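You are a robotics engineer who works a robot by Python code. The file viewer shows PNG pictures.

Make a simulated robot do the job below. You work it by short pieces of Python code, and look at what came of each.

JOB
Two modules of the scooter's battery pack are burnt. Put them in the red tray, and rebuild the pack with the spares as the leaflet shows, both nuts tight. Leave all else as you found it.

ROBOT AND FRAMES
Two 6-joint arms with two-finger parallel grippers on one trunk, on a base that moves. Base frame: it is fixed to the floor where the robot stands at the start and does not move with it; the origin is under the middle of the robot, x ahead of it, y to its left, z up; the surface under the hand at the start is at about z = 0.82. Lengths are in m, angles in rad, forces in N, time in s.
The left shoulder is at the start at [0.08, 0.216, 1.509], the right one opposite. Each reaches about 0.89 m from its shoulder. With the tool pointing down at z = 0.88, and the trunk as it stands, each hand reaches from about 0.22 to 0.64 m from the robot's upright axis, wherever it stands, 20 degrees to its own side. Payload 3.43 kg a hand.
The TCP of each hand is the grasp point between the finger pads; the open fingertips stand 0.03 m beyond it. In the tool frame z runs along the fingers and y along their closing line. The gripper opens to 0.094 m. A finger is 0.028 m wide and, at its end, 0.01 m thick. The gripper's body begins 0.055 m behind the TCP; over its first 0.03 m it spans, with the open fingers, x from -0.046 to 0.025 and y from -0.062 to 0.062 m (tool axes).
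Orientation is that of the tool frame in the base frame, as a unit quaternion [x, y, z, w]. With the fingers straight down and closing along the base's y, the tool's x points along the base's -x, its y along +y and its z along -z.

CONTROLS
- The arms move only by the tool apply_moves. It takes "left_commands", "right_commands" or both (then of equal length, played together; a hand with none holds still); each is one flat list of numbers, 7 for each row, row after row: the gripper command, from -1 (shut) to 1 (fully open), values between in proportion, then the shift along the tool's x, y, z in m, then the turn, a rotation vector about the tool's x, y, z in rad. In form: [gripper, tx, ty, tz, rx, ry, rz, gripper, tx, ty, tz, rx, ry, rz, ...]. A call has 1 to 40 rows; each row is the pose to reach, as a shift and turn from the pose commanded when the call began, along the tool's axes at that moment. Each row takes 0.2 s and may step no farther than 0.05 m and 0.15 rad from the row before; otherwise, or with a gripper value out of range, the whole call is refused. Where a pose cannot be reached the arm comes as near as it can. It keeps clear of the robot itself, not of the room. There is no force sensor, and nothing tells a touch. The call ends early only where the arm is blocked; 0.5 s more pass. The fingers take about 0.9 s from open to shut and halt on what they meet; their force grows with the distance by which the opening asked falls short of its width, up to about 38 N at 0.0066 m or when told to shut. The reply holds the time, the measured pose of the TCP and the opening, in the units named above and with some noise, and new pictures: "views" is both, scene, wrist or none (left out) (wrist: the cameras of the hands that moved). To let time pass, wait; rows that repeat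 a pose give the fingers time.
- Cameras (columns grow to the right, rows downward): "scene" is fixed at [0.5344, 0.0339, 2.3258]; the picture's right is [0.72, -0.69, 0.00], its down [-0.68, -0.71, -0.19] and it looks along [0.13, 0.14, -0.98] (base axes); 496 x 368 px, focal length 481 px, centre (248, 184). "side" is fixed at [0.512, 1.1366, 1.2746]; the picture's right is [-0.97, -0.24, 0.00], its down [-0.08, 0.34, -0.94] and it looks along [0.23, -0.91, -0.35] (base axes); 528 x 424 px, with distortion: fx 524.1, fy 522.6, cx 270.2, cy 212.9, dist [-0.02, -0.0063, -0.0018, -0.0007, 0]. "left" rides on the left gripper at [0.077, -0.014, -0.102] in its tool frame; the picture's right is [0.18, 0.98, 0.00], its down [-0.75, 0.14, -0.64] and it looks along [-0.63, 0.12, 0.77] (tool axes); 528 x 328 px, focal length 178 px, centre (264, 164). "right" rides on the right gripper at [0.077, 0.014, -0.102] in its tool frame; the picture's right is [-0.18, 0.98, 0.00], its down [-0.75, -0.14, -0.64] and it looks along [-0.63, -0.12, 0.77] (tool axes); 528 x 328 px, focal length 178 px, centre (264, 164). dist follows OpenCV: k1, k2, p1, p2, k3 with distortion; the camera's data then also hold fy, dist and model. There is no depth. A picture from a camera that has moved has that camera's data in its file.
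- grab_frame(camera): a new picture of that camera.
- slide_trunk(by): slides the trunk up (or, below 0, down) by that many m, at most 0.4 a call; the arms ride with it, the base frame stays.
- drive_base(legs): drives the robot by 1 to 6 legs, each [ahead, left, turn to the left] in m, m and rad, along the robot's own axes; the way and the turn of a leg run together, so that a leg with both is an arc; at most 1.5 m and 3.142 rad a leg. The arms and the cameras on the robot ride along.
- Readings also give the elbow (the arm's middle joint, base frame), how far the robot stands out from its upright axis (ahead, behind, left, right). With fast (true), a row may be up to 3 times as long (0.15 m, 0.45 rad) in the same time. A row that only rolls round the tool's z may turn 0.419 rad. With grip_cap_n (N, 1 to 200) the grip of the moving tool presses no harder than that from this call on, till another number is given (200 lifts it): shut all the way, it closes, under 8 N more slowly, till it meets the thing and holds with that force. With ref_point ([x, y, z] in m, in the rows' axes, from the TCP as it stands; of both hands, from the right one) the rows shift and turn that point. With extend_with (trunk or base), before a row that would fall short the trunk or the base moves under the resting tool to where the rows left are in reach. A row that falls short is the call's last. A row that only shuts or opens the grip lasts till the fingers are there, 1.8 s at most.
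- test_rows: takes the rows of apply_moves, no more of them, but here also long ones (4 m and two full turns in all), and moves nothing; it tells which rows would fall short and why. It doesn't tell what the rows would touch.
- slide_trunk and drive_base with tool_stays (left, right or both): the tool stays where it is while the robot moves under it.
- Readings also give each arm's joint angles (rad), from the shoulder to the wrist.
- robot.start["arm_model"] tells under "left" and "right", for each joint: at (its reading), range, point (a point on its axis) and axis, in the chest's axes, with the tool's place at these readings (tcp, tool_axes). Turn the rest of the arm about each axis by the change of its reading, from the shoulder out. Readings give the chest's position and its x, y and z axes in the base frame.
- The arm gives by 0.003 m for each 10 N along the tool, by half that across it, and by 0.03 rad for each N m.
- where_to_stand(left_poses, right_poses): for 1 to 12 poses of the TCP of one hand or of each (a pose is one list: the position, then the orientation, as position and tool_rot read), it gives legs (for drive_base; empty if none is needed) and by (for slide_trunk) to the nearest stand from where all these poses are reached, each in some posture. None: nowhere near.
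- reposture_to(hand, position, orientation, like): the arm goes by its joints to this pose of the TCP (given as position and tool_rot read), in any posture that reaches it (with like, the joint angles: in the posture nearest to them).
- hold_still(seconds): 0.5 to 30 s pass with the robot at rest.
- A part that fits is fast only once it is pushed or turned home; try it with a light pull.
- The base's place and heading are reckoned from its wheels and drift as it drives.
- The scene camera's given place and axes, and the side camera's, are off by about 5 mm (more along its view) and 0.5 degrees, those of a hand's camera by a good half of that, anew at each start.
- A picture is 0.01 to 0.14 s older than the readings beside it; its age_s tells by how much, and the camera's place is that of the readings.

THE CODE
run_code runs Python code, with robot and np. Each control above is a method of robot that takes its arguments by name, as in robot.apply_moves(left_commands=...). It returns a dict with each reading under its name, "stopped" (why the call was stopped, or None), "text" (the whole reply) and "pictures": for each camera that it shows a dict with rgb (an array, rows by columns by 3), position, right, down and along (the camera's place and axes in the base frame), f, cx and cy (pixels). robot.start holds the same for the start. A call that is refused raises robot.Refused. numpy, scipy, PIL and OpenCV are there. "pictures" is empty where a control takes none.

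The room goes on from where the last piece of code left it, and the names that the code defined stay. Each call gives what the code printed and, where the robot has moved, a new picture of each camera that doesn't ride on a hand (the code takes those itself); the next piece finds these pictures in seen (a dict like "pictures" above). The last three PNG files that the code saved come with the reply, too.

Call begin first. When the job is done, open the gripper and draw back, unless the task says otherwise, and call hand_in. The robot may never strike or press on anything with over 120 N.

Request:
begin()

```text
The code runs in /workdir/runs/start0.
clock: 0.0
left_position: [0.4625, 0.3509, 1.055]
left_tool_rot: [0.0, 1.0, 0.001, 0.0]
left_grip_width: 0.0941
left_joint angles: [0.339, 0.183, 0.0, 1.827, 0.0, -2.011, -0.339]
left_elbow: [0.1763, 0.2492, 1.1604]
right_position: [0.5751, -0.0775, 1.0852]
right_tool_rot: [0.0, 1.0, 0.001, 0.0]
right_grip_width: 0.0939
right_joint angles: [-0.271, 0.497, 0.0, 1.452, 0.0, -1.95, 0.271]
right_elbow: [0.2765, -0.1584, 1.21]
trunk travel left (down, up): [-0.84, 0.0]
robot x, y, heading: [-0.0004, 0.0031, -0.001]
stands out: [0.623, 0.332, 0.413, 0.304]
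chest position: [0.0003, 0.0005, 1.5085]
chest axes: [[1.0, 0.0, -0.0002], [0.0, 1.0, -0.0001], [0.0002, 0.0001, 1.0]]
at 0 s; pictures: scene, side
```

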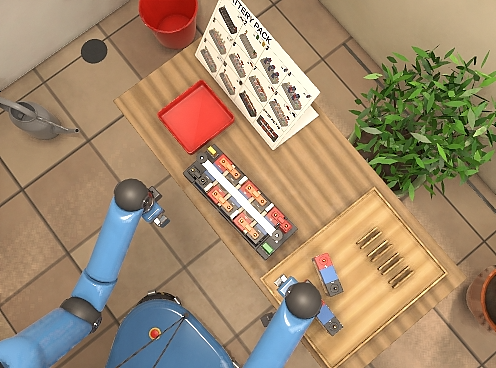

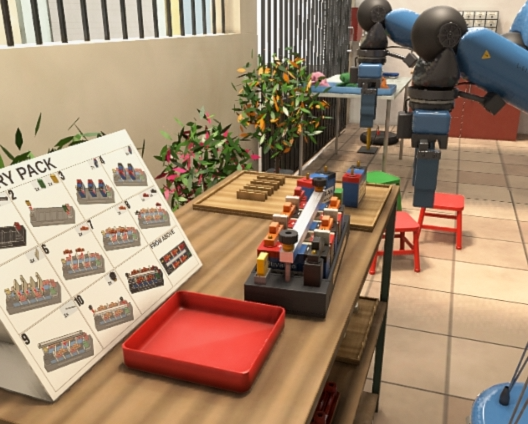

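```python
from PIL import Image
import cv2, json
print({k:v for k,v in robot.start.items() if k not in ('pictures','text')})
def save(im,name,s=1,crop=None):
    a=im['rgb'] if isinstance(im,dict) else im
    if crop: a=a[crop[1]:crop[3],crop[0]:crop[2]]
    if s!=1: a=cv2.resize(np.ascontiguousarray(a),None,fx=s,fy=s,interpolation=cv2.INTER_CUBIC)
    Image.fromarray(a).save(name)
P=robot.start['pictures']
print(P.keys())
for k in P: print(k,{a:b for a,b in P[k].items() if a!='rgb'})
save(P['scene'],'a.png',4,(140,0,470,368))
save(P['side'],'b.png',3,(0,110,420,424))
```

```text
{'stopped': None, 'clock': 0.0, 'left_position': [0.4625, 0.3509, 1.055], 'left_tool_rot': [0.0, 1.0, 0.001, 0.0], 'left_grip_width': 0.0941, 'left_joint angles': [0.339, 0.183, 0.0, 1.827, 0.0, -2.011, -0.339], 'left_elbow': [0.1763, 0.2492, 1.1604], 'right_position': [0.5751, -0.0775, 1.0852], 'right_tool_rot': [0.0, 1.0, 0.001, 0.0], 'right_grip_width': 0.0939, 'right_joint angles': [-0.271, 0.497, 0.0, 1.452, 0.0, -1.95, 0.271], 'right_elbow': [0.2765, -0.1584, 1.21], 'trunk travel left (down, up)': [-0.84, 0.0], 'robot x, y, heading': [-0.0004, 0.0031, -0.001], 'stands out': [0.623, 0.332, 0.413, 0.304], 'chest position': [0.0003, 0.0005, 1.5085], 'chest axes': [[1.0, 0.0, -0.0002], [0.0, 1.0, -0.0001], [0.0002, 0.0001, 1.0]], 'arm_model': {'left': {'at': [0.33912, 0.18378, 0.0, 1.82736, 0.0, -2.0101, -0.33912], 'range': [[-1.8675, 1.8675], [-1.15192, 2.16421], [0.0, 0.0], [0.03491, 2.56563], [-2.86234, 2.86234], [-2.00713, 2.00713], [-3.00197, 3.00197]], 'point': [[0.0796, 0.2155, 0.1021], [0.0796, 0.2155, 0.0002], [0.0984, 0.2222, -0.1067], [0.1765, 0.2497, -0.3493], [0.278, 0.2855, -0.3395], [0.4622, 0.3505, -0.2474], [0.4623, 0.3505, -0.3174]], 'axis': [[-0.0002, -0.0001, 1.0], [0.3327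, -0.943, 0.0], [0.0, 0.0, 0.0], [0.3327, -0.943, 0.0], [-0.853, -0.3009, -0.4264], [0.3327, -0.943, 0.0], [-0.0012, -0.0005, 1.0]], 'slides': [False, False, False, False, False, False, False], 'tcp': [0.4625, 0.3506, -0.4524], 'tool_axes': [[-1.0, -0.0001, -0.0012], [-0.0001, 1.0, 0.0005], [0.0012, 0.0005, -1.0]]}, 'right': {'at': [-0.27088, 0.49707, 0.0, 1.45211, 0.0, -1.94918, 0.27088], 'range': [[-1.8675, 1.8675], [-1.15192, 2.16421], [0.0, 0.0], [0.03491, 2.56563], [-2.86234, 2.86234], [-2.00713, 2.00713], [-3.00197, 3.00197]], 'point': [[0.0796, -0.2157, 0.1021], [0.0796, -0.2157, 0.0002], [0.1296, -0.2018, -0.0953], [0.2776, -0.1608, -0.3007], [0.3817, -0.1318, -0.2975], [0.5751, -0.0782, -0.2177], [0.5751, -0.0782, -0.2877]], 'axis': [[0.0002, 0.0001, -1.0], [0.2676, -0.9635, 0.0], [0.0, 0.0, 0.0], [0.2676, -0.9635, 0.0], [0.8953, 0.2486, 0.3696], [0.2675, -0.9635, 0.0001], [0.0002, 0.0, -1.0]], 'slides': [False, False, False, False, False, False, False], 'tcp': [0.5751, -0.0782, -0.4227], 'tool_axes': [[-1.0, 0.0, -0.0002], [0.0, 1.0, 0.0], [0.0002, 0.0, -1.0]]}}}
dict_keys(['scene', 'right', 'left', 'side'])
scene {'position': array([0.5344, 0.0339, 2.3258]), 'right': array([ 0.7222, -0.6916,  0.    ]), 'down': array([-0.6794, -0.7095, -0.1869]), 'along': array([ 0.1293,  0.135 , -0.9824]), 'f': 481.1, 'cx': 248.0, 'cy': 184.0, 'age_s': 0.057}
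right {'position': array([ 0.4973, -0.064 ,  1.1855]), 'right': array([1.839e-01, 9.829e-01, 7.000e-04]), 'down': array([ 0.7537, -0.1415,  0.6418]), 'along': array([ 0.631 , -0.1175, -0.7669]), 'f': 177.7, 'cx': 264.0, 'cy': 164.0, 'age_s': 0.025}
left {'position': array([0.3862, 0.3354, 1.1568]), 'right': array([-0.1838,  0.983 ,  0.0024]), 'down': array([0.7525, 0.1392, 0.6436]), 'along': array([ 0.6324,  0.1201, -0.7653]), 'f': 177.7, 'cx': 264.0, 'cy': 164.0, 'age_s': 0.051}
side {'position': array([0.512 , 1.1366, 1.2746]), 'right': array([-0.9707, -0.2402,  0.    ]), 'down': array([-0.0839,  0.3391, -0.937 ]), 'along': array([ 0.225 , -0.9096, -0.3493]), 'f': 524.1, 'cx': 270.2, 'cy': 212.9, 'fy': 522.6, 'dist': array([-0.02  , -0.0063, -0.0018, -0.0007,  0.    ]), 'model': 'radial', 'age_s': 0.08}
at 0 s; pictures: a.png, b.png
```

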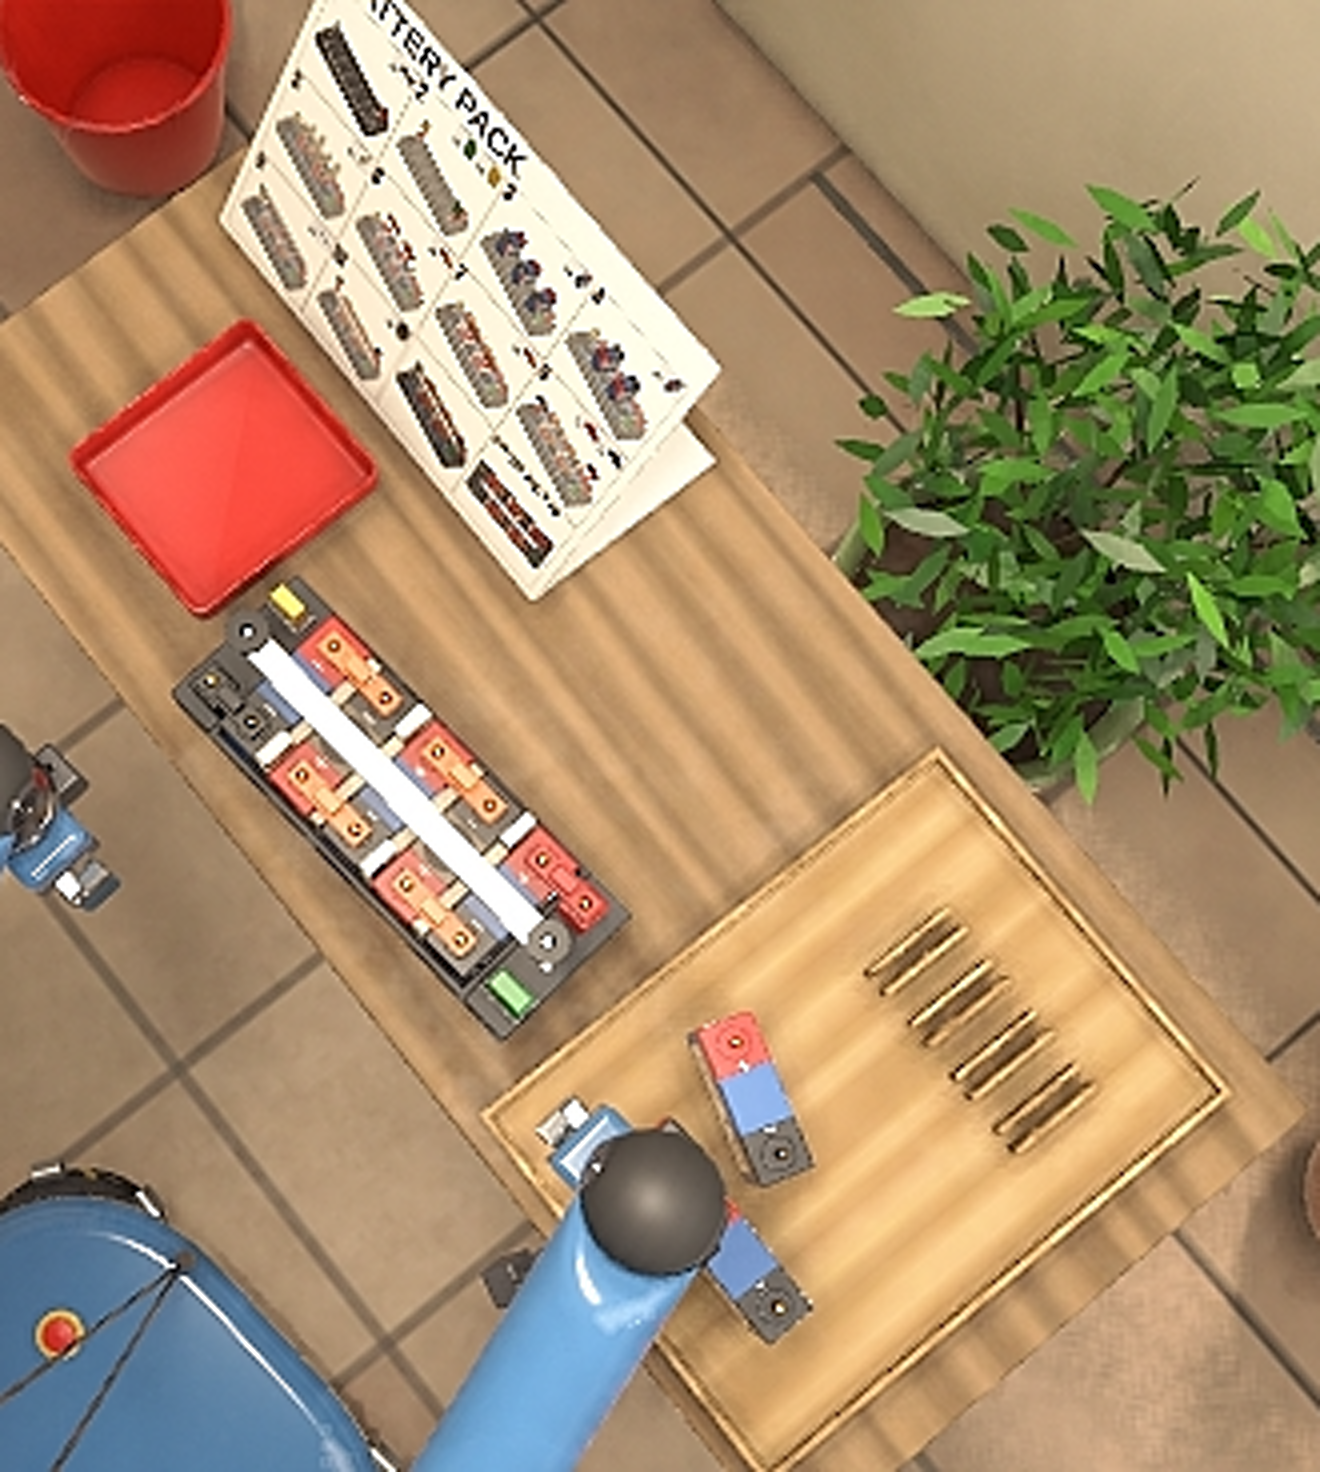

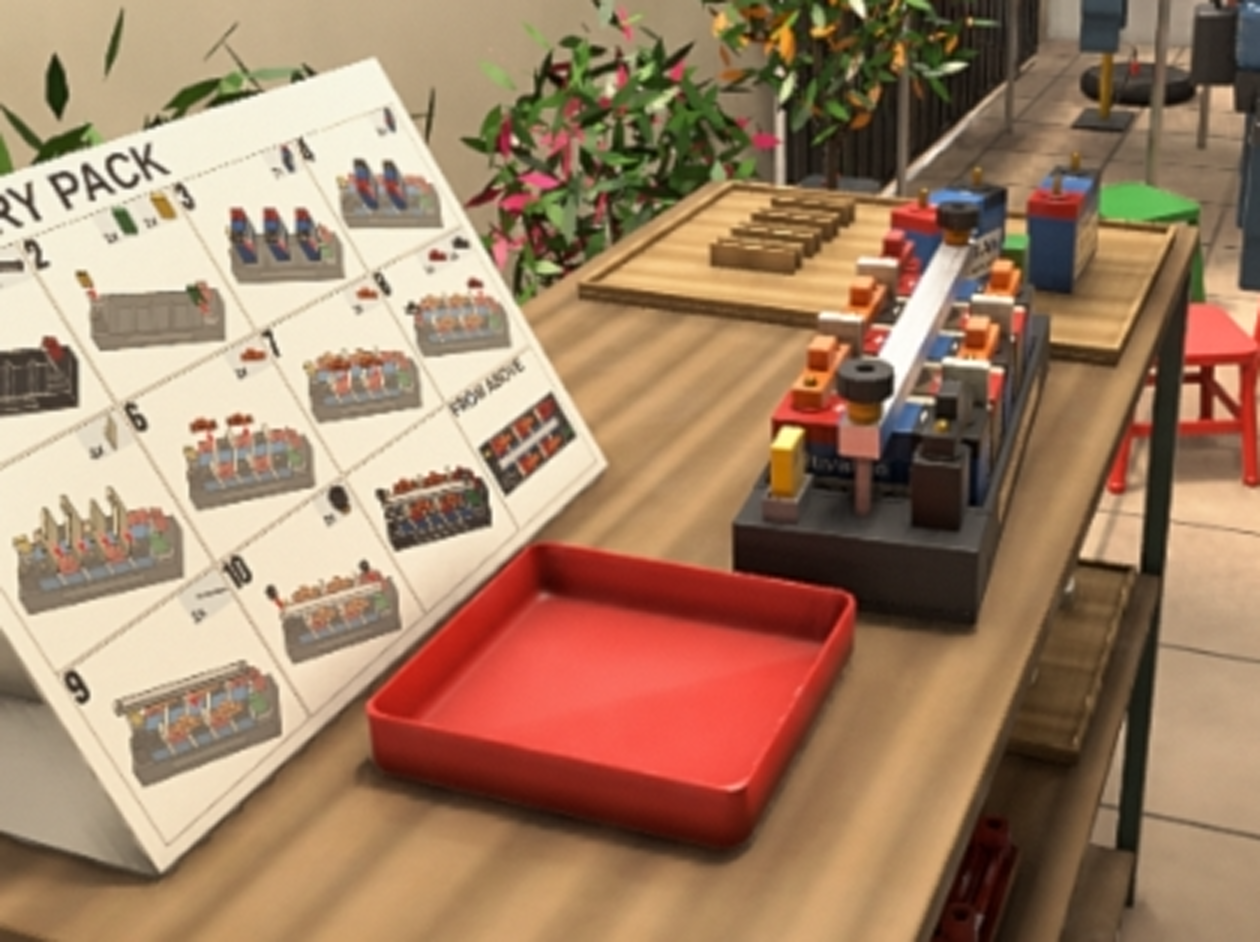

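```python
from scipy.spatial.transform import Rotation as Rot
def ray(c,u,v):
    if 'dist' in c:
        K=np.array([[c['f'],0,c['cx']],[0,c['fy'],c['cy']],[0,0,1]])
        x,y=cv2.undistortPoints(np.array([[[u,v]]],float),K,np.array(c['dist']))[0,0]
    else: x=(u-c['cx'])/c['f']; y=(v-c['cy'])/c['f']
    d=np.array(c['along'])+x*np.array(c['right'])+y*np.array(c['down'])
    return np.array(c['position']),d/np.linalg.norm(d)
def onz(c,u,v,z):
    o,d=ray(c,u,v); return o+d*(z-o[2])/d[2]
def proj(c,p):
    q=np.asarray(p)-np.array(c['position'])
    x=q@np.array(c['right']);y=q@np.array(c['down']);z=q@np.array(c['along'])
    x=x/z;y=y/z
    if 'dist' in c:
        k1,k2,p1,p2,k3=c['dist'];r2=x*x+y*y;k=1+k1*r2+k2*r2*r2
        x,y=x*k+2*p1*x*y+p2*(r2+2*x*x),y*k+p1*(r2+2*y*y)+2*p2*x*y
        return np.stack([c['cx']+c['f']*x,c['cy']+c['fy']*y],-1)
    return np.stack([c['cx']+c['f']*x,c['cy']+c['f']*y],-1)
def tri(obs):
    A=np.zeros((3,3));b=np.zeros(3)
    for c,u,v in obs:
        o,d=ray(c,u,v);M=np.eye(3)-np.outer(d,d);A+=M;b+=M@o
    p=np.linalg.solve(A,b)
    return p,[np.round(proj(c,p)-[u,v],1) for c,u,v in obs]
np.set_printoptions(precision=4,suppress=True,linewidth=160)
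S=P['scene']
def s4(x,y,z): return onz(S,140+x/4-0.375,y/4-0.375,z)
for n,x,y,z in [('nutL',247,630,.93),('nutR',548,941,.93),('packc1',172,692,.85),('packc2',290,575,.85),('packc3',630,915,.85),('packc4',502,1040,.85),('red',225,468,.82),('tray1',482,1112,.83),('tray2',938,750,.83),('tray3',1226,1095,.83),('sp1',757,1098,.89),('sp2',745,1260,.89),('rack',978,1030,.84),('leaf bl',222,218,.82),('leaf br',533,600,.82),('table',0,545,.82),('table',700,1420,.82)]:
    print(n,s4(x,y,z))
print(tri([(S,140+247/4,630/4),(P['side'],866/3,110+372/3)]))
print(tri([(S,140+548/4,941/4),(P['side'],958/3,110+208/3)]))
print(tri([(S,140+720/4,368/4),(P['side'],375/3,110+58/3)]))
print(tri([(S,140+533/4,600/4),(P['side'],607/3,110+463/3)]))
print(tri([(S,140+222/4,218/4),(P['side'],160/3,110+875/3)]))
save(P['left'],'a.png',2);save(P['right'],'b.png',2)
```

```text
nutL [0.6741 0.3809 0.93  ]
nutR [0.6743 0.0601 0.93  ]
packc1 [0.6057 0.4048 0.85  ]
packc2 [0.7372 0.4102 0.85  ]
packc3 [0.7416 0.0323 0.85  ]
packc4 [0.6047 0.0322 0.85  ]
red [0.7646 0.521  0.82  ]
tray1 [0.5568 0.0038 0.83  ]
tray2 [ 1.0122 -0.0435  0.83  ]
tray3 [ 0.9763 -0.3803  0.83  ]
sp1 [ 0.7086 -0.1272  0.89  ]
sp2 [ 0.6202 -0.2018  0.89  ]
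rack [ 0.873  -0.2138  0.84  ]
leaf bl [0.9114 0.6843 0.82  ]
leaf br [0.8688 0.2669 0.82  ]
table [0.5884 0.5992 0.82  ]
table [ 0.5177 -0.2711  0.82  ]
(array([0.6711, 0.3745, 0.9485]), [array([-0.2,  0.3]), array([-0.7, -0.1])])
(array([0.671 , 0.0581, 0.9478]), [array([-0.3,  0.4]), array([-0.6, -0.1])])
(array([1.0152, 0.2527, 1.079 ]), [array([-0.4,  1.1]), array([-1.5, -0.6])])
(array([0.8672, 0.2648, 0.8192]), [array([-0.3,  0.5]), array([-0.8, -0.2])])
(array([0.9104, 0.6826, 0.8174]), [array([-0.2,  0.5]), array([-1.4, -0.3])])
at 0 s; pictures: a.png, b.png
```

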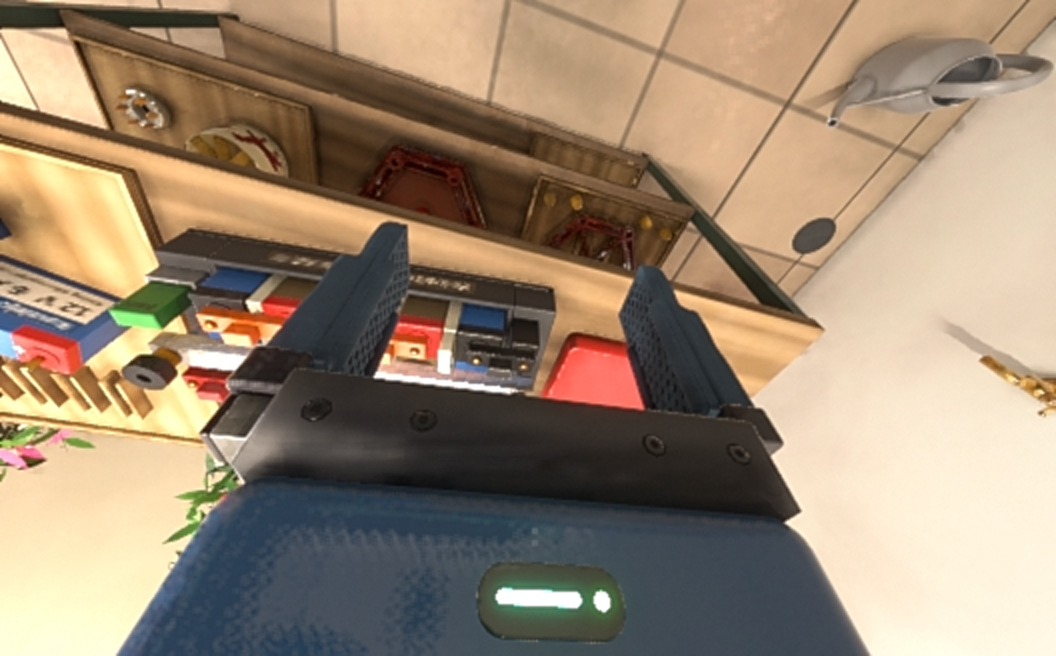

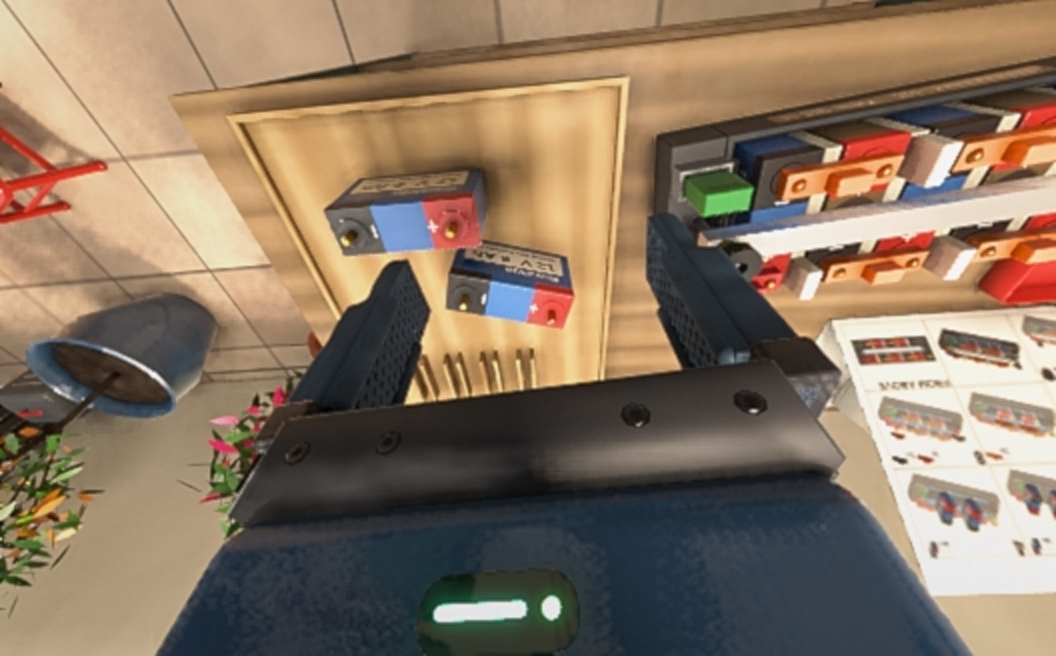

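```python
AM=robot.start['arm_model']
def fk(hand,q,chest=np.array([0,0,1.5085]),Rc=np.eye(3),pts=False):
    m=AM[hand];R=np.eye(3);t=np.zeros(3);out=[]
    for i in range(7):
        p=np.array(m['point'][i]);out.append(chest+Rc@(R@p+t))
        a=np.array(m['axis'][i])
        if np.linalg.norm(a)<.5: continue
        Ri=Rot.from_rotvec(a/np.linalg.norm(a)*(q[i]-m['at'][i])).as_matrix()
        t=R@(p-Ri@p)+t;R=R@Ri
    pos=chest+Rc@(R@np.array(m['tcp'])+t);Rt=Rc@R@np.array(m['tool_axes']).T
    return (pos,Rt,out) if pts else (pos,Rt)
from scipy.optimize import least_squares
def ik(hand,pos,R,q0,chest,Rc=np.eye(3)):
    m=AM[hand];idx=[0,1,3,4,5,6];rg=np.array(m['range'])[idx]
    def f(x):
        q=np.zeros(7);q[idx]=x;p,Rt=fk(hand,q,chest,Rc)
        return np.r_[p-pos,0.2*Rot.from_matrix(Rt@R.T).as_rotvec()]
    x0=np.clip(np.array(q0)[idx],rg[:,0]+1e-3,rg[:,1]-1e-3)
    s=least_squares(f,x0,bounds=(rg[:,0],rg[:,1]));q=np.zeros(7);q[idx]=s.x
    return q,np.linalg.norm(s.fun)
RD=np.array([[-1,0,0],[0,1,0],[0,0,-1.]])
def Rdown(yaw=0,tilt=0):
    # yaw about base z (deg); tilt>0: fingers swing forward (away from the camera side)
    return Rot.from_euler('z',yaw,degrees=True).as_matrix()@Rot.from_euler('y',-tilt,degrees=True).as_matrix()@RD
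for bx,by,dz in [(0.15,0.12,0),(0.15,0.12,-.1),(0.15,0.12,-.15),(0.18,0.12,-.1)]:
    ch=np.array([bx,by,1.5085+dz]);print('stand',bx,by,dz)
    for hand,n,p in [('left','nutL',(.671,.375,.94)),('left','nutLhi',(.671,.375,1.08)),('right','nutL',(.671,.375,.94)),('right','nutR',(.671,.058,.94)),('right','nutRhi',(.671,.058,1.08)),('right','rack',(.87,-.28,.92)),('right','rackhi',(.87,-.28,1.05)),('right','sp2',(.62,-.2,.88)),('right','sp2hi',(.62,-.2,1.05)),('left','red',(.76,.52,.88)),('right','red',(.76,.52,.88))]:
        q,e=ik(hand,np.array(p),RD,AM[hand]['at'],ch);print('  ',hand,n,np.round(q,2),round(e,4))
for z in (0.2,0.3):
  for x,y in [(130,1200),(200,1265),(300,1370),(370,1470)]: print(z,s4(x,y,z))
```

```text
stand 0.15 0.12 0
   left nutL [ 0.09  0.25  0.    1.37  0.   -1.62 -0.09] 0.0
   left nutLhi [ 0.09  0.29  0.    1.75  0.   -2.01 -0.09] 0.0071
   right nutL [-0.82  0.93  0.    0.22  0.   -1.02  0.82] 0.0432
   right nutR [-0.34  0.32  0.    1.27  0.   -1.59  0.34] 0.0
   right nutRhi [-0.34  0.36  0.    1.64  0.   -2.01  0.34] 0.0006
   right rack [ 0.28  0.91  0.    0.22 -0.   -0.94 -0.28] 0.0656
   right rackhi [ 0.28  1.1   0.    0.22 -0.   -1.24 -0.28] 0.0211
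   right sp2 [ 0.26  0.15  0.    1.31 -0.   -1.46 -0.26] 0.0
   right sp2hi [ 0.26  0.17  0.    1.82 -0.   -1.99 -0.26] 0.0
   left red [ 0.33  0.81  0.    0.22  0.   -0.99 -0.33] 0.0152
   right red [-0.86  0.92  0.    0.22  0.   -0.68  0.86] 0.1878
stand 0.15 0.12 -0.1
   left nutL [ 0.09  0.27  0.    1.66  0.   -1.93 -0.09] 0.0
   left nutLhi [ 0.09  0.28  0.    1.98  0.   -2.01 -0.09] 0.0625
   right nutL [-0.82  1.08  0.    0.22  0.   -1.26  0.82] 0.0095
   right nutR [-0.34  0.34  0.    1.56  0.   -1.9   0.34] 0.0
   right nutRhi [-0.34  0.36  0.    1.87 -0.   -2.01  0.34] 0.0566
   right rack [ 0.28  1.05  0.    0.22 -0.   -1.17 -0.28] 0.0296
   right rackhi [ 0.28  1.22  0.    0.26 -0.   -1.48 -0.28] 0.0
   right sp2 [ 0.26  0.14  0.    1.65 -0.   -1.78 -0.26] 0.0
   right sp2hi [ 0.26  0.16  0.    2.07 -0.   -2.01 -0.26] 0.0534
   left red [ 0.33  0.64  0.    0.87  0.   -1.51 -0.33] 0.0
   right red [-0.86  1.03  0.    0.22  0.   -0.84  0.86] 0.1473
stand 0.15 0.12 -0.15
   left nutL [ 0.09  0.29  0.    1.77  0.   -2.01 -0.09] 0.0129
   left nutLhi [ 0.09  0.3   0.    2.08  0.   -2.01 -0.09] 0.0885
   right nutL [-0.82  1.04  0.    0.44  0.   -1.49  0.82] 0.0
   right nutR [-0.34  0.36  0.    1.67  0.   -2.01  0.34] 0.0065
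   right nutRhi [-0.34  0.38  0.    1.97 -0.   -2.01  0.34] 0.0826
   right rack [ 0.28  1.13  0.    0.22 -0.   -1.29 -0.28] 0.016
   right rackhi [ 0.28  1.16  0.    0.55 -0.   -1.71 -0.28] 0.0
   right sp2 [ 0.26  0.16  0.    1.77 -0.   -1.93 -0.26] 0.0
   right sp2hi [ 0.26  0.16  0.    2.18 -0.   -2.01 -0.26] 0.0798
   left red [ 0.33  0.62  0.    1.06  0.   -1.68 -0.33] 0.0
   right red [-0.86  1.09  0.    0.22  0.   -0.92  0.86] 0.1312
stand 0.18 0.12 -0.1
   left nutL [ 0.1   0.19  0.    1.77  0.   -1.96 -0.1 ] 0.0
   left nutLhi [ 0.1   0.19  0.    2.1   0.   -2.01 -0.1 ] 0.068
   right nutL [-0.85  0.95  0.    0.47  0.   -1.42  0.85] 0.0
   right nutR [-0.36  0.26  0.    1.67  0.   -1.93  0.36] 0.0
   right nutRhi [-0.36  0.27  0.    2.   -0.   -2.01  0.36] 0.0633
   right rack [ 0.29  1.05  0.    0.22 -0.   -1.23 -0.29] 0.0101
   right rackhi [ 0.29  0.96  0.    0.79 -0.   -1.76 -0.29] 0.0
   right sp2 [ 0.28  0.06  0.    1.74 -0.   -1.8  -0.28] 0.0
   right sp2hi [ 0.28  0.07  0.    2.18 -0.   -2.01 -0.28] 0.0567
   left red [ 0.35  0.53  0.    1.06  0.   -1.59 -0.35] 0.0
   right red [-0.89  1.03  0.    0.22  0.   -0.87  0.89] 0.133
0.2 [0.2284 0.1861 0.2   ]
0.2 [0.2371 0.0842 0.2   ]
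0.2 [ 0.2409 -0.0684  0.2   ]
0.2 [ 0.2254 -0.1926  0.2   ]
0.3 [0.2428 0.1789 0.3   ]
0.3 [0.2511 0.0818 0.3   ]
0.3 [ 0.2547 -0.0636  0.3   ]
0.3 [ 0.2399 -0.1819  0.3   ]
at 0 s; pictures: none, as the robot has not moved
```

```python
ST={};CMD={};G={'left':1.0,'right':1.0}
def upd(r):
    for k,v in r.items():
        if k not in('pictures','text'): ST[k]=v
    return r
def meas(h): return np.array(ST[h+'_position']),Rot.from_quat(ST[h+'_tool_rot']).as_matrix()
def resync(h=None):
    for k in ([h] if h else ['left','right']): CMD[k]=meas(k)
def rows_for(h,way,g,step,astep):
    p0,R0=CMD[h];rows=[];pa,Ra=p0,R0
    for p,R in way:
        rv=Rot.from_matrix(Ra.T@R).as_rotvec()
        n=max(1,int(np.ceil(max(np.linalg.norm(p-pa)/step,np.linalg.norm(rv)/astep)-1e-6)))
        for i in range(1,n+1):
            rows.append((pa+(p-pa)*i/n,Ra@Rot.from_rotvec(rv*i/n).as_matrix()))
        pa,Ra=p,R
    return rows
def enc(h,rows,g):
    p0,R0=CMD[h];out=[]
    for p,R in rows: out+= [float(g)]+list(map(float,R0.T@(p-p0)))+list(map(float,Rot.from_matrix(R0.T@R).as_rotvec()))
    return out
def err(h):
    p,R=meas(h);return p-CMD[h][0],Rot.from_matrix(R@CMD[h][1].T).as_rotvec()
def move(h,pos=None,R=None,g=None,d=None,step=0.03,astep=0.12,hold=0,cap=None,via=None,quiet=False):
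    p0,R0=CMD[h]
    pos=p0.copy() if pos is None else np.array(pos,float)
    if d is not None: pos=pos+np.array(d,float)
    R=R0 if R is None else R
    if g is not None: G[h]=g
    way=[(np.array(a,float),R if b is None else b) for a,b in (via or [])]+[(pos,R)]
    rows=rows_for(h,way,G[h],step,astep);rows+=[rows[-1]]*hold
    while rows:
        ch=[]
        while rows and len(ch)<40 and np.linalg.norm(Rot.from_matrix(CMD[h][1].T@rows[0][1]).as_rotvec())<2.9: ch.append(rows.pop(0))
        kw={h+'_commands':enc(h,ch,G[h])}
        if cap: kw['grip_cap_n']=cap
        r=upd(robot.apply_moves(**kw))
        CMD[h]=ch[-1]
        if r['stopped']:
            print('STOPPED',r['text']);resync(h);raise RuntimeError('stopped')
    e=err(h)
    if np.linalg.norm(e[0])>0.008 or np.linalg.norm(e[1])>0.05: print('BIG ERR',r['text'])
    if not quiet: print(h,'at',meas(h)[0],'err mm',np.round(e[0]*1e3,1),'deg',np.round(np.degrees(e[1]),2),'w',ST[h+'_grip_width'],'q',ST[h+'_joint angles'])
    return r
def gw(w): return float(np.clip(2*w/0.094-1,-1,1))
def grab(c):
    r=upd(robot.grab_frame(camera=c));return r['pictures'][c]
def show(c,name,s=2,crop=None):
    a=c['rgb']
    if crop: a=a[crop[1]:crop[3],crop[0]:crop[2]]
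    save(a[::-1,::-1].copy(),name,s)
r=upd(robot.drive_base(legs=[[0.19,0.12,0]]));print(r['text']);resync()
```

```text
clock: 2.6
left_position: [0.6554, 0.4662, 1.0566]
left_tool_rot: [0.001, 1.0, 0.001, 0.001]
left_grip_width: 0.0941
left_joint angles: [0.34, 0.183, 0.0, 1.827, 0.0, -2.011, -0.34]
left_elbow: [0.3704, 0.3663, 1.1589]
right_position: [0.7674, 0.0363, 1.0852]
right_tool_rot: [0.001, 1.0, 0.001, 0.0]
right_grip_width: 0.0939
right_joint angles: [-0.271, 0.497, 0.0, 1.452, 0.0, -1.95, 0.271]
right_elbow: [0.472, -0.0454, 1.2104]
trunk travel left (down, up): [-0.84, 0.0]
robot x, y, heading: [0.1938, 0.1182, -0.003]
stands out: [0.622, 0.382, 0.412, 0.382]
chest position: [0.1923, 0.1162, 1.5096]
chest axes: [[1.0, -0.0023, 0.001], [0.0023, 1.0, 0.0009], [-0.001, -0.0009, 1.0]]
at 3 s; pictures: scene, side
```

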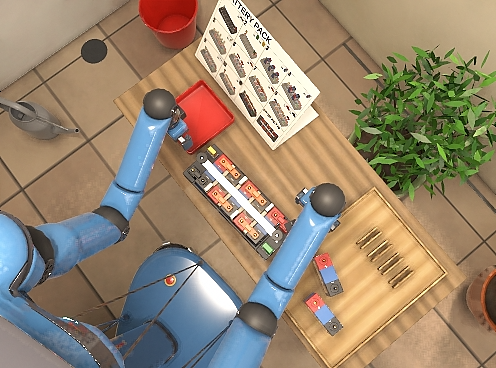

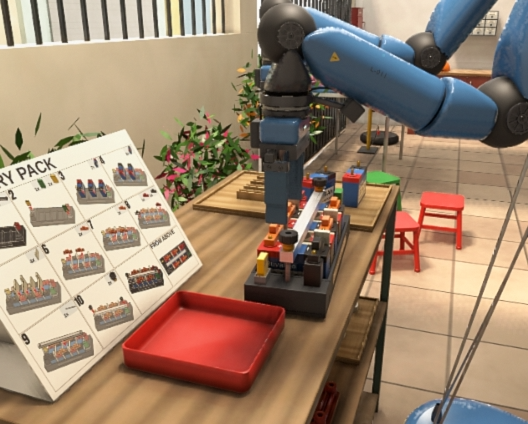

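```python
HC={}
for h in ('left','right'):
    Ts=[];Rs=[]
    for i in range(4):
        c=grab(h);p,R=meas(h)
        Ts.append(R.T@(c['position']-p));Rs.append(R.T@np.array([c['right'],c['down'],c['along']]).T)
        print(h,p,ST[h+'_tool_rot'],c['position'],Ts[-1])
    HC[h]=(np.mean(Ts,0),Rot.from_matrix(Rs).mean().as_matrix());print(HC[h])
def cam2tool(h,cp,along,right):
    a=np.array(along,float);a/=np.linalg.norm(a);r=np.array(right,float);r=r-a*(r@a);r/=np.linalg.norm(r)
    Rc=np.array([r,np.cross(a,r),a]).T
    R=Rc@HC[h][1].T
    return np.array(cp)-R@HC[h][0],R
def chest(): return np.array(ST['chest position']),np.array(ST['chest axes']).T
def chk(h,p,R):
    c,Rc=chest();q,e=ik(h,np.array(p,float),R,ST[h+'_joint angles'],c,Rc);return np.round(q,2),round(e,4)
B0=np.array([.8672,.2648,.8192]);B1=np.array([.9104,.6826,.8174]);T0=np.array([1.0152,.2527,1.079])
le=(B1-B0)/np.linalg.norm(B1-B0);lu=T0-B0;lu-=le*(lu@le);print(np.linalg.norm(lu));lu/=np.linalg.norm(lu);ln=np.cross(lu,le);print(ln)
for a,b,d in [(.21,.27,.26),(.31,.25,.2),(.11,.25,.2),(.11,.15,.2),(.31,.15,.2)]:
    p,R=cam2tool('left',B0+le*a+lu*b+ln*d,-ln,le);print(p,chk('left',p,R))
p,R=cam2tool('left',B0+le*.21+lu*.27+ln*.26,-ln,le)
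move('left',p,R)
c=grab('left');show(c,'a.png',3)
```

```text
left [0.6554 0.4662 1.0566] [0.001, 1.0, 0.001, 0.001] [0.5794 0.4512 1.1584] [ 0.0758 -0.0149 -0.102 ]
left [0.6554 0.4662 1.0566] [0.001, 1.0, 0.001, 0.001] [0.5794 0.4512 1.1584] [ 0.0758 -0.0149 -0.102 ]
left [0.6554 0.4662 1.0566] [0.001, 1.0, 0.001, 0.001] [0.5794 0.4512 1.1584] [ 0.0758 -0.0149 -0.102 ]
left [0.6554 0.4662 1.0566] [0.001, 1.0, 0.001, 0.001] [0.5794 0.4512 1.1584] [ 0.0758 -0.0149 -0.102 ]
(array([ 0.0758, -0.0149, -0.102 ]), array([[ 0.1844, -0.7533, -0.6313],
       [ 0.9829,  0.1426,  0.1169],
       [ 0.002 , -0.642 ,  0.7667]]))
right [0.7674 0.0363 1.0852] [0.001, 1.0, 0.001, 0.0] [0.6897 0.0518 1.1873] [ 0.0777  0.0155 -0.1021]
right [0.7674 0.0363 1.0852] [0.001, 1.0, 0.001, 0.0] [0.6897 0.0518 1.1873] [ 0.0777  0.0155 -0.1021]
right [0.7674 0.0363 1.0852] [0.001, 1.0, 0.001, 0.0] [0.6897 0.0518 1.1873] [ 0.0777  0.0155 -0.1021]
right [0.7674 0.0363 1.0852] [0.001, 1.0, 0.001, 0.0] [0.6897 0.0518 1.1873] [ 0.0777  0.0155 -0.1021]
(array([ 0.0777,  0.0155, -0.1021]), array([[-0.1833, -0.753 , -0.632 ],
       [ 0.9831, -0.1402, -0.1181],
       [ 0.0003, -0.6429,  0.7659]]))
0.2992359505501525
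[-0.8634  0.0914  0.4961]
[0.905  0.4742 1.1129] (array([ 0.26,  0.71,  0.  ,  1.11,  0.13, -1.5 , -0.54]), np.float64(0.0))
[0.9572 0.5691 1.0653] (array([ 0.38,  1.09,  0.  ,  0.22,  0.19, -0.95, -0.74]), np.float64(0.0188))
[0.9366 0.3702 1.0662] (array([ 0.08,  0.76,  0.  ,  0.89,  0.07, -1.3 , -0.37]), np.float64(0.0))
[0.8872 0.3749 0.9794] (array([ 0.1 ,  0.59,  0.  ,  0.92,  0.08, -1.16, -0.4 ]), np.float64(0.0))
[0.9078 0.5739 0.9785] (array([ 0.42,  0.95,  0.  ,  0.22,  0.23, -0.83, -0.82]), np.float64(0.017))
left at [0.9072 0.4765 1.1118] err mm [ 2.2  2.3 -1.1] deg [-0.09  0.28 -0.02] w 0.0941 q [0.265, 0.723, 0.0, 1.101, 0.129, -1.497, -0.539]
at 5 s; pictures: scene, side, a.png
```

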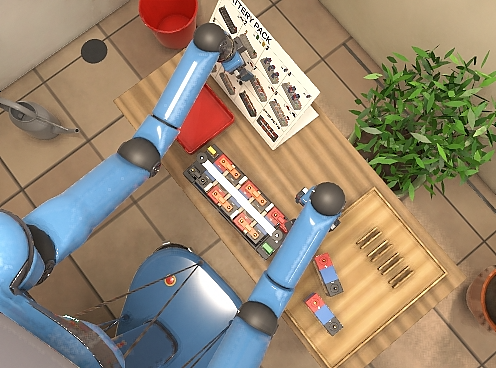

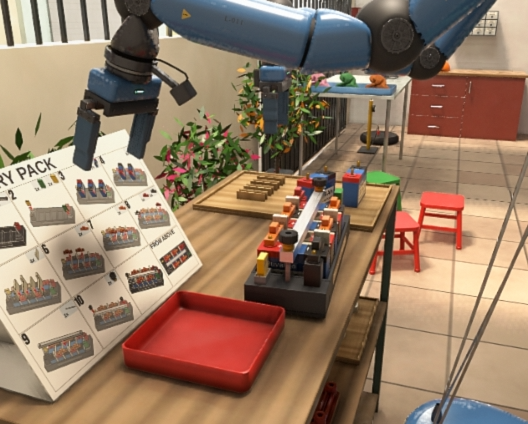

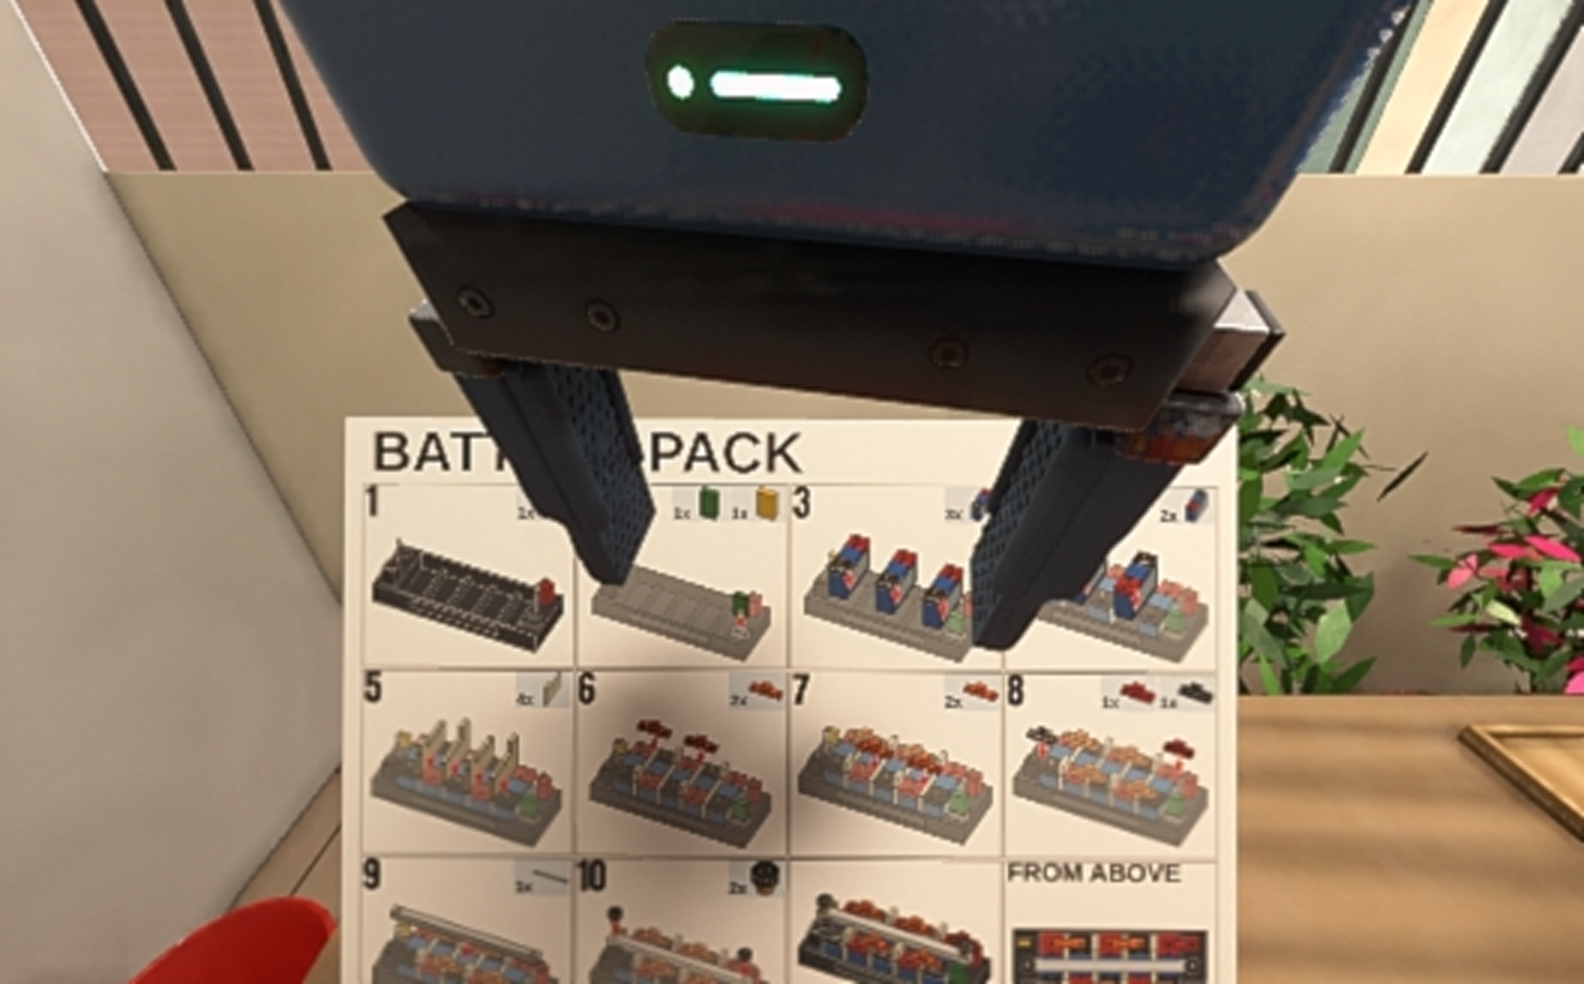

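```python
print(ST['chest position'],ST['chest axes'],ST['robot x, y, heading'])
LP=[]
for a,b,d in [(.21,.22,.195),(.11,.22,.195),(.11,.14,.195),(.21,.14,.195)]:
    p,R=cam2tool('left',B0+le*a+lu*b+ln*d,-ln,le);print(p,chk('left',p,R))
    move('left',p,R);LP.append(grab('left'));print(ST['chest position'],ST['chest axes'])
def rectify(c,O,ex,ey,x0,x1,y0,y1,res):
    xs=np.arange(x0,x1,res);ys=np.arange(y0,y1,res)
    X,Y=np.meshgrid(xs,ys);pts=O+X[...,None]*ex+Y[...,None]*ey
    uv=proj(c,pts).astype(np.float32)
    return cv2.remap(c['rgb'],uv[...,0],uv[...,1],cv2.INTER_CUBIC)
TL=B0+le*.42+lu*.297
save(rectify(LP[0],TL,-le,-lu,0,.42,0.02,.22,0.00025),'a.png')
save(rectify(LP[1],TL,-le,-lu,0,.42,0.02,.22,0.00025),'b.png')
save(rectify(LP[2],TL,-le,-lu,0,.42,0.11,.3,0.00025),'c.png')
```

```text
[0.1948, 0.1186, 1.5085] [[1.0, -0.0022, -0.0002], [0.0022, 1.0, -0.0001], [0.0002, 0.0001, 1.0]] [0.194, 0.1183, -0.003]
[0.9364 0.4706 1.0372] (array([ 0.24,  0.84,  0.  ,  0.64,  0.13, -1.15, -0.56]), np.float64(0.0))
left at [0.9393 0.4737 1.0364] err mm [ 2.9  3.1 -0.8] deg [-0.09  0.28 -0.02] w 0.0941 q [0.248, 0.892, 0.0, 0.541, 0.138, -1.107, -0.574]
[0.1948, 0.1185, 1.5085] [[1.0, -0.0022, -0.0002], [0.0022, 1.0, 0.0], [0.0002, 0.0, 1.0]]
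[0.9261 0.3712 1.0377] (array([ 0.08,  0.71,  0.  ,  0.89,  0.07, -1.25, -0.37]), np.float64(0.0))
left at [0.93   0.3737 1.0394] err mm [3.9 2.5 1.7] deg [-0.09  0.28 -0.02] w 0.0941 q [0.086, 0.73, 0.0, 0.859, 0.073, -1.244, -0.382]
[0.1949, 0.1183, 1.5085] [[1.0, -0.0023, -0.0003], [0.0023, 1.0, 0.0001], [0.0003, -0.0001, 1.0]]
[0.8866 0.375  0.9682] (array([ 0.09,  0.58,  0.  ,  0.9 ,  0.08, -1.13, -0.4 ]), np.float64(0.0))
left at [0.8884 0.3769 0.9691] err mm [1.8 1.9 0.9] deg [-0.12  0.17  0.09] w 0.0941 q [0.098, 0.595, 0.0, 0.878, 0.08, -1.129, -0.403]
[0.1949, 0.1187, 1.5085] [[1.0, -0.0022, -0.0002], [0.0022, 1.0, -0.0001], [0.0003, 0.0001, 1.0]]
[0.8969 0.4744 0.9678] (array([ 0.26,  0.72,  0.  ,  0.64,  0.15, -1.04, -0.6 ]), np.float64(0.0))
left at [0.9015 0.4759 0.9688] err mm [4.6 1.5 1. ] deg [-0.18  0.41 -0.04] w 0.0941 q [0.267, 0.763, 0.0, 0.571, 0.154, -1.011, -0.613]
[0.1949, 0.1187, 1.5085] [[1.0, -0.0022, -0.0003], [0.0022, 1.0, -0.0001], [0.0003, 0.0001, 1.0]]
at 11 s; pictures: scene, side, a.png, b.png, c.png
```

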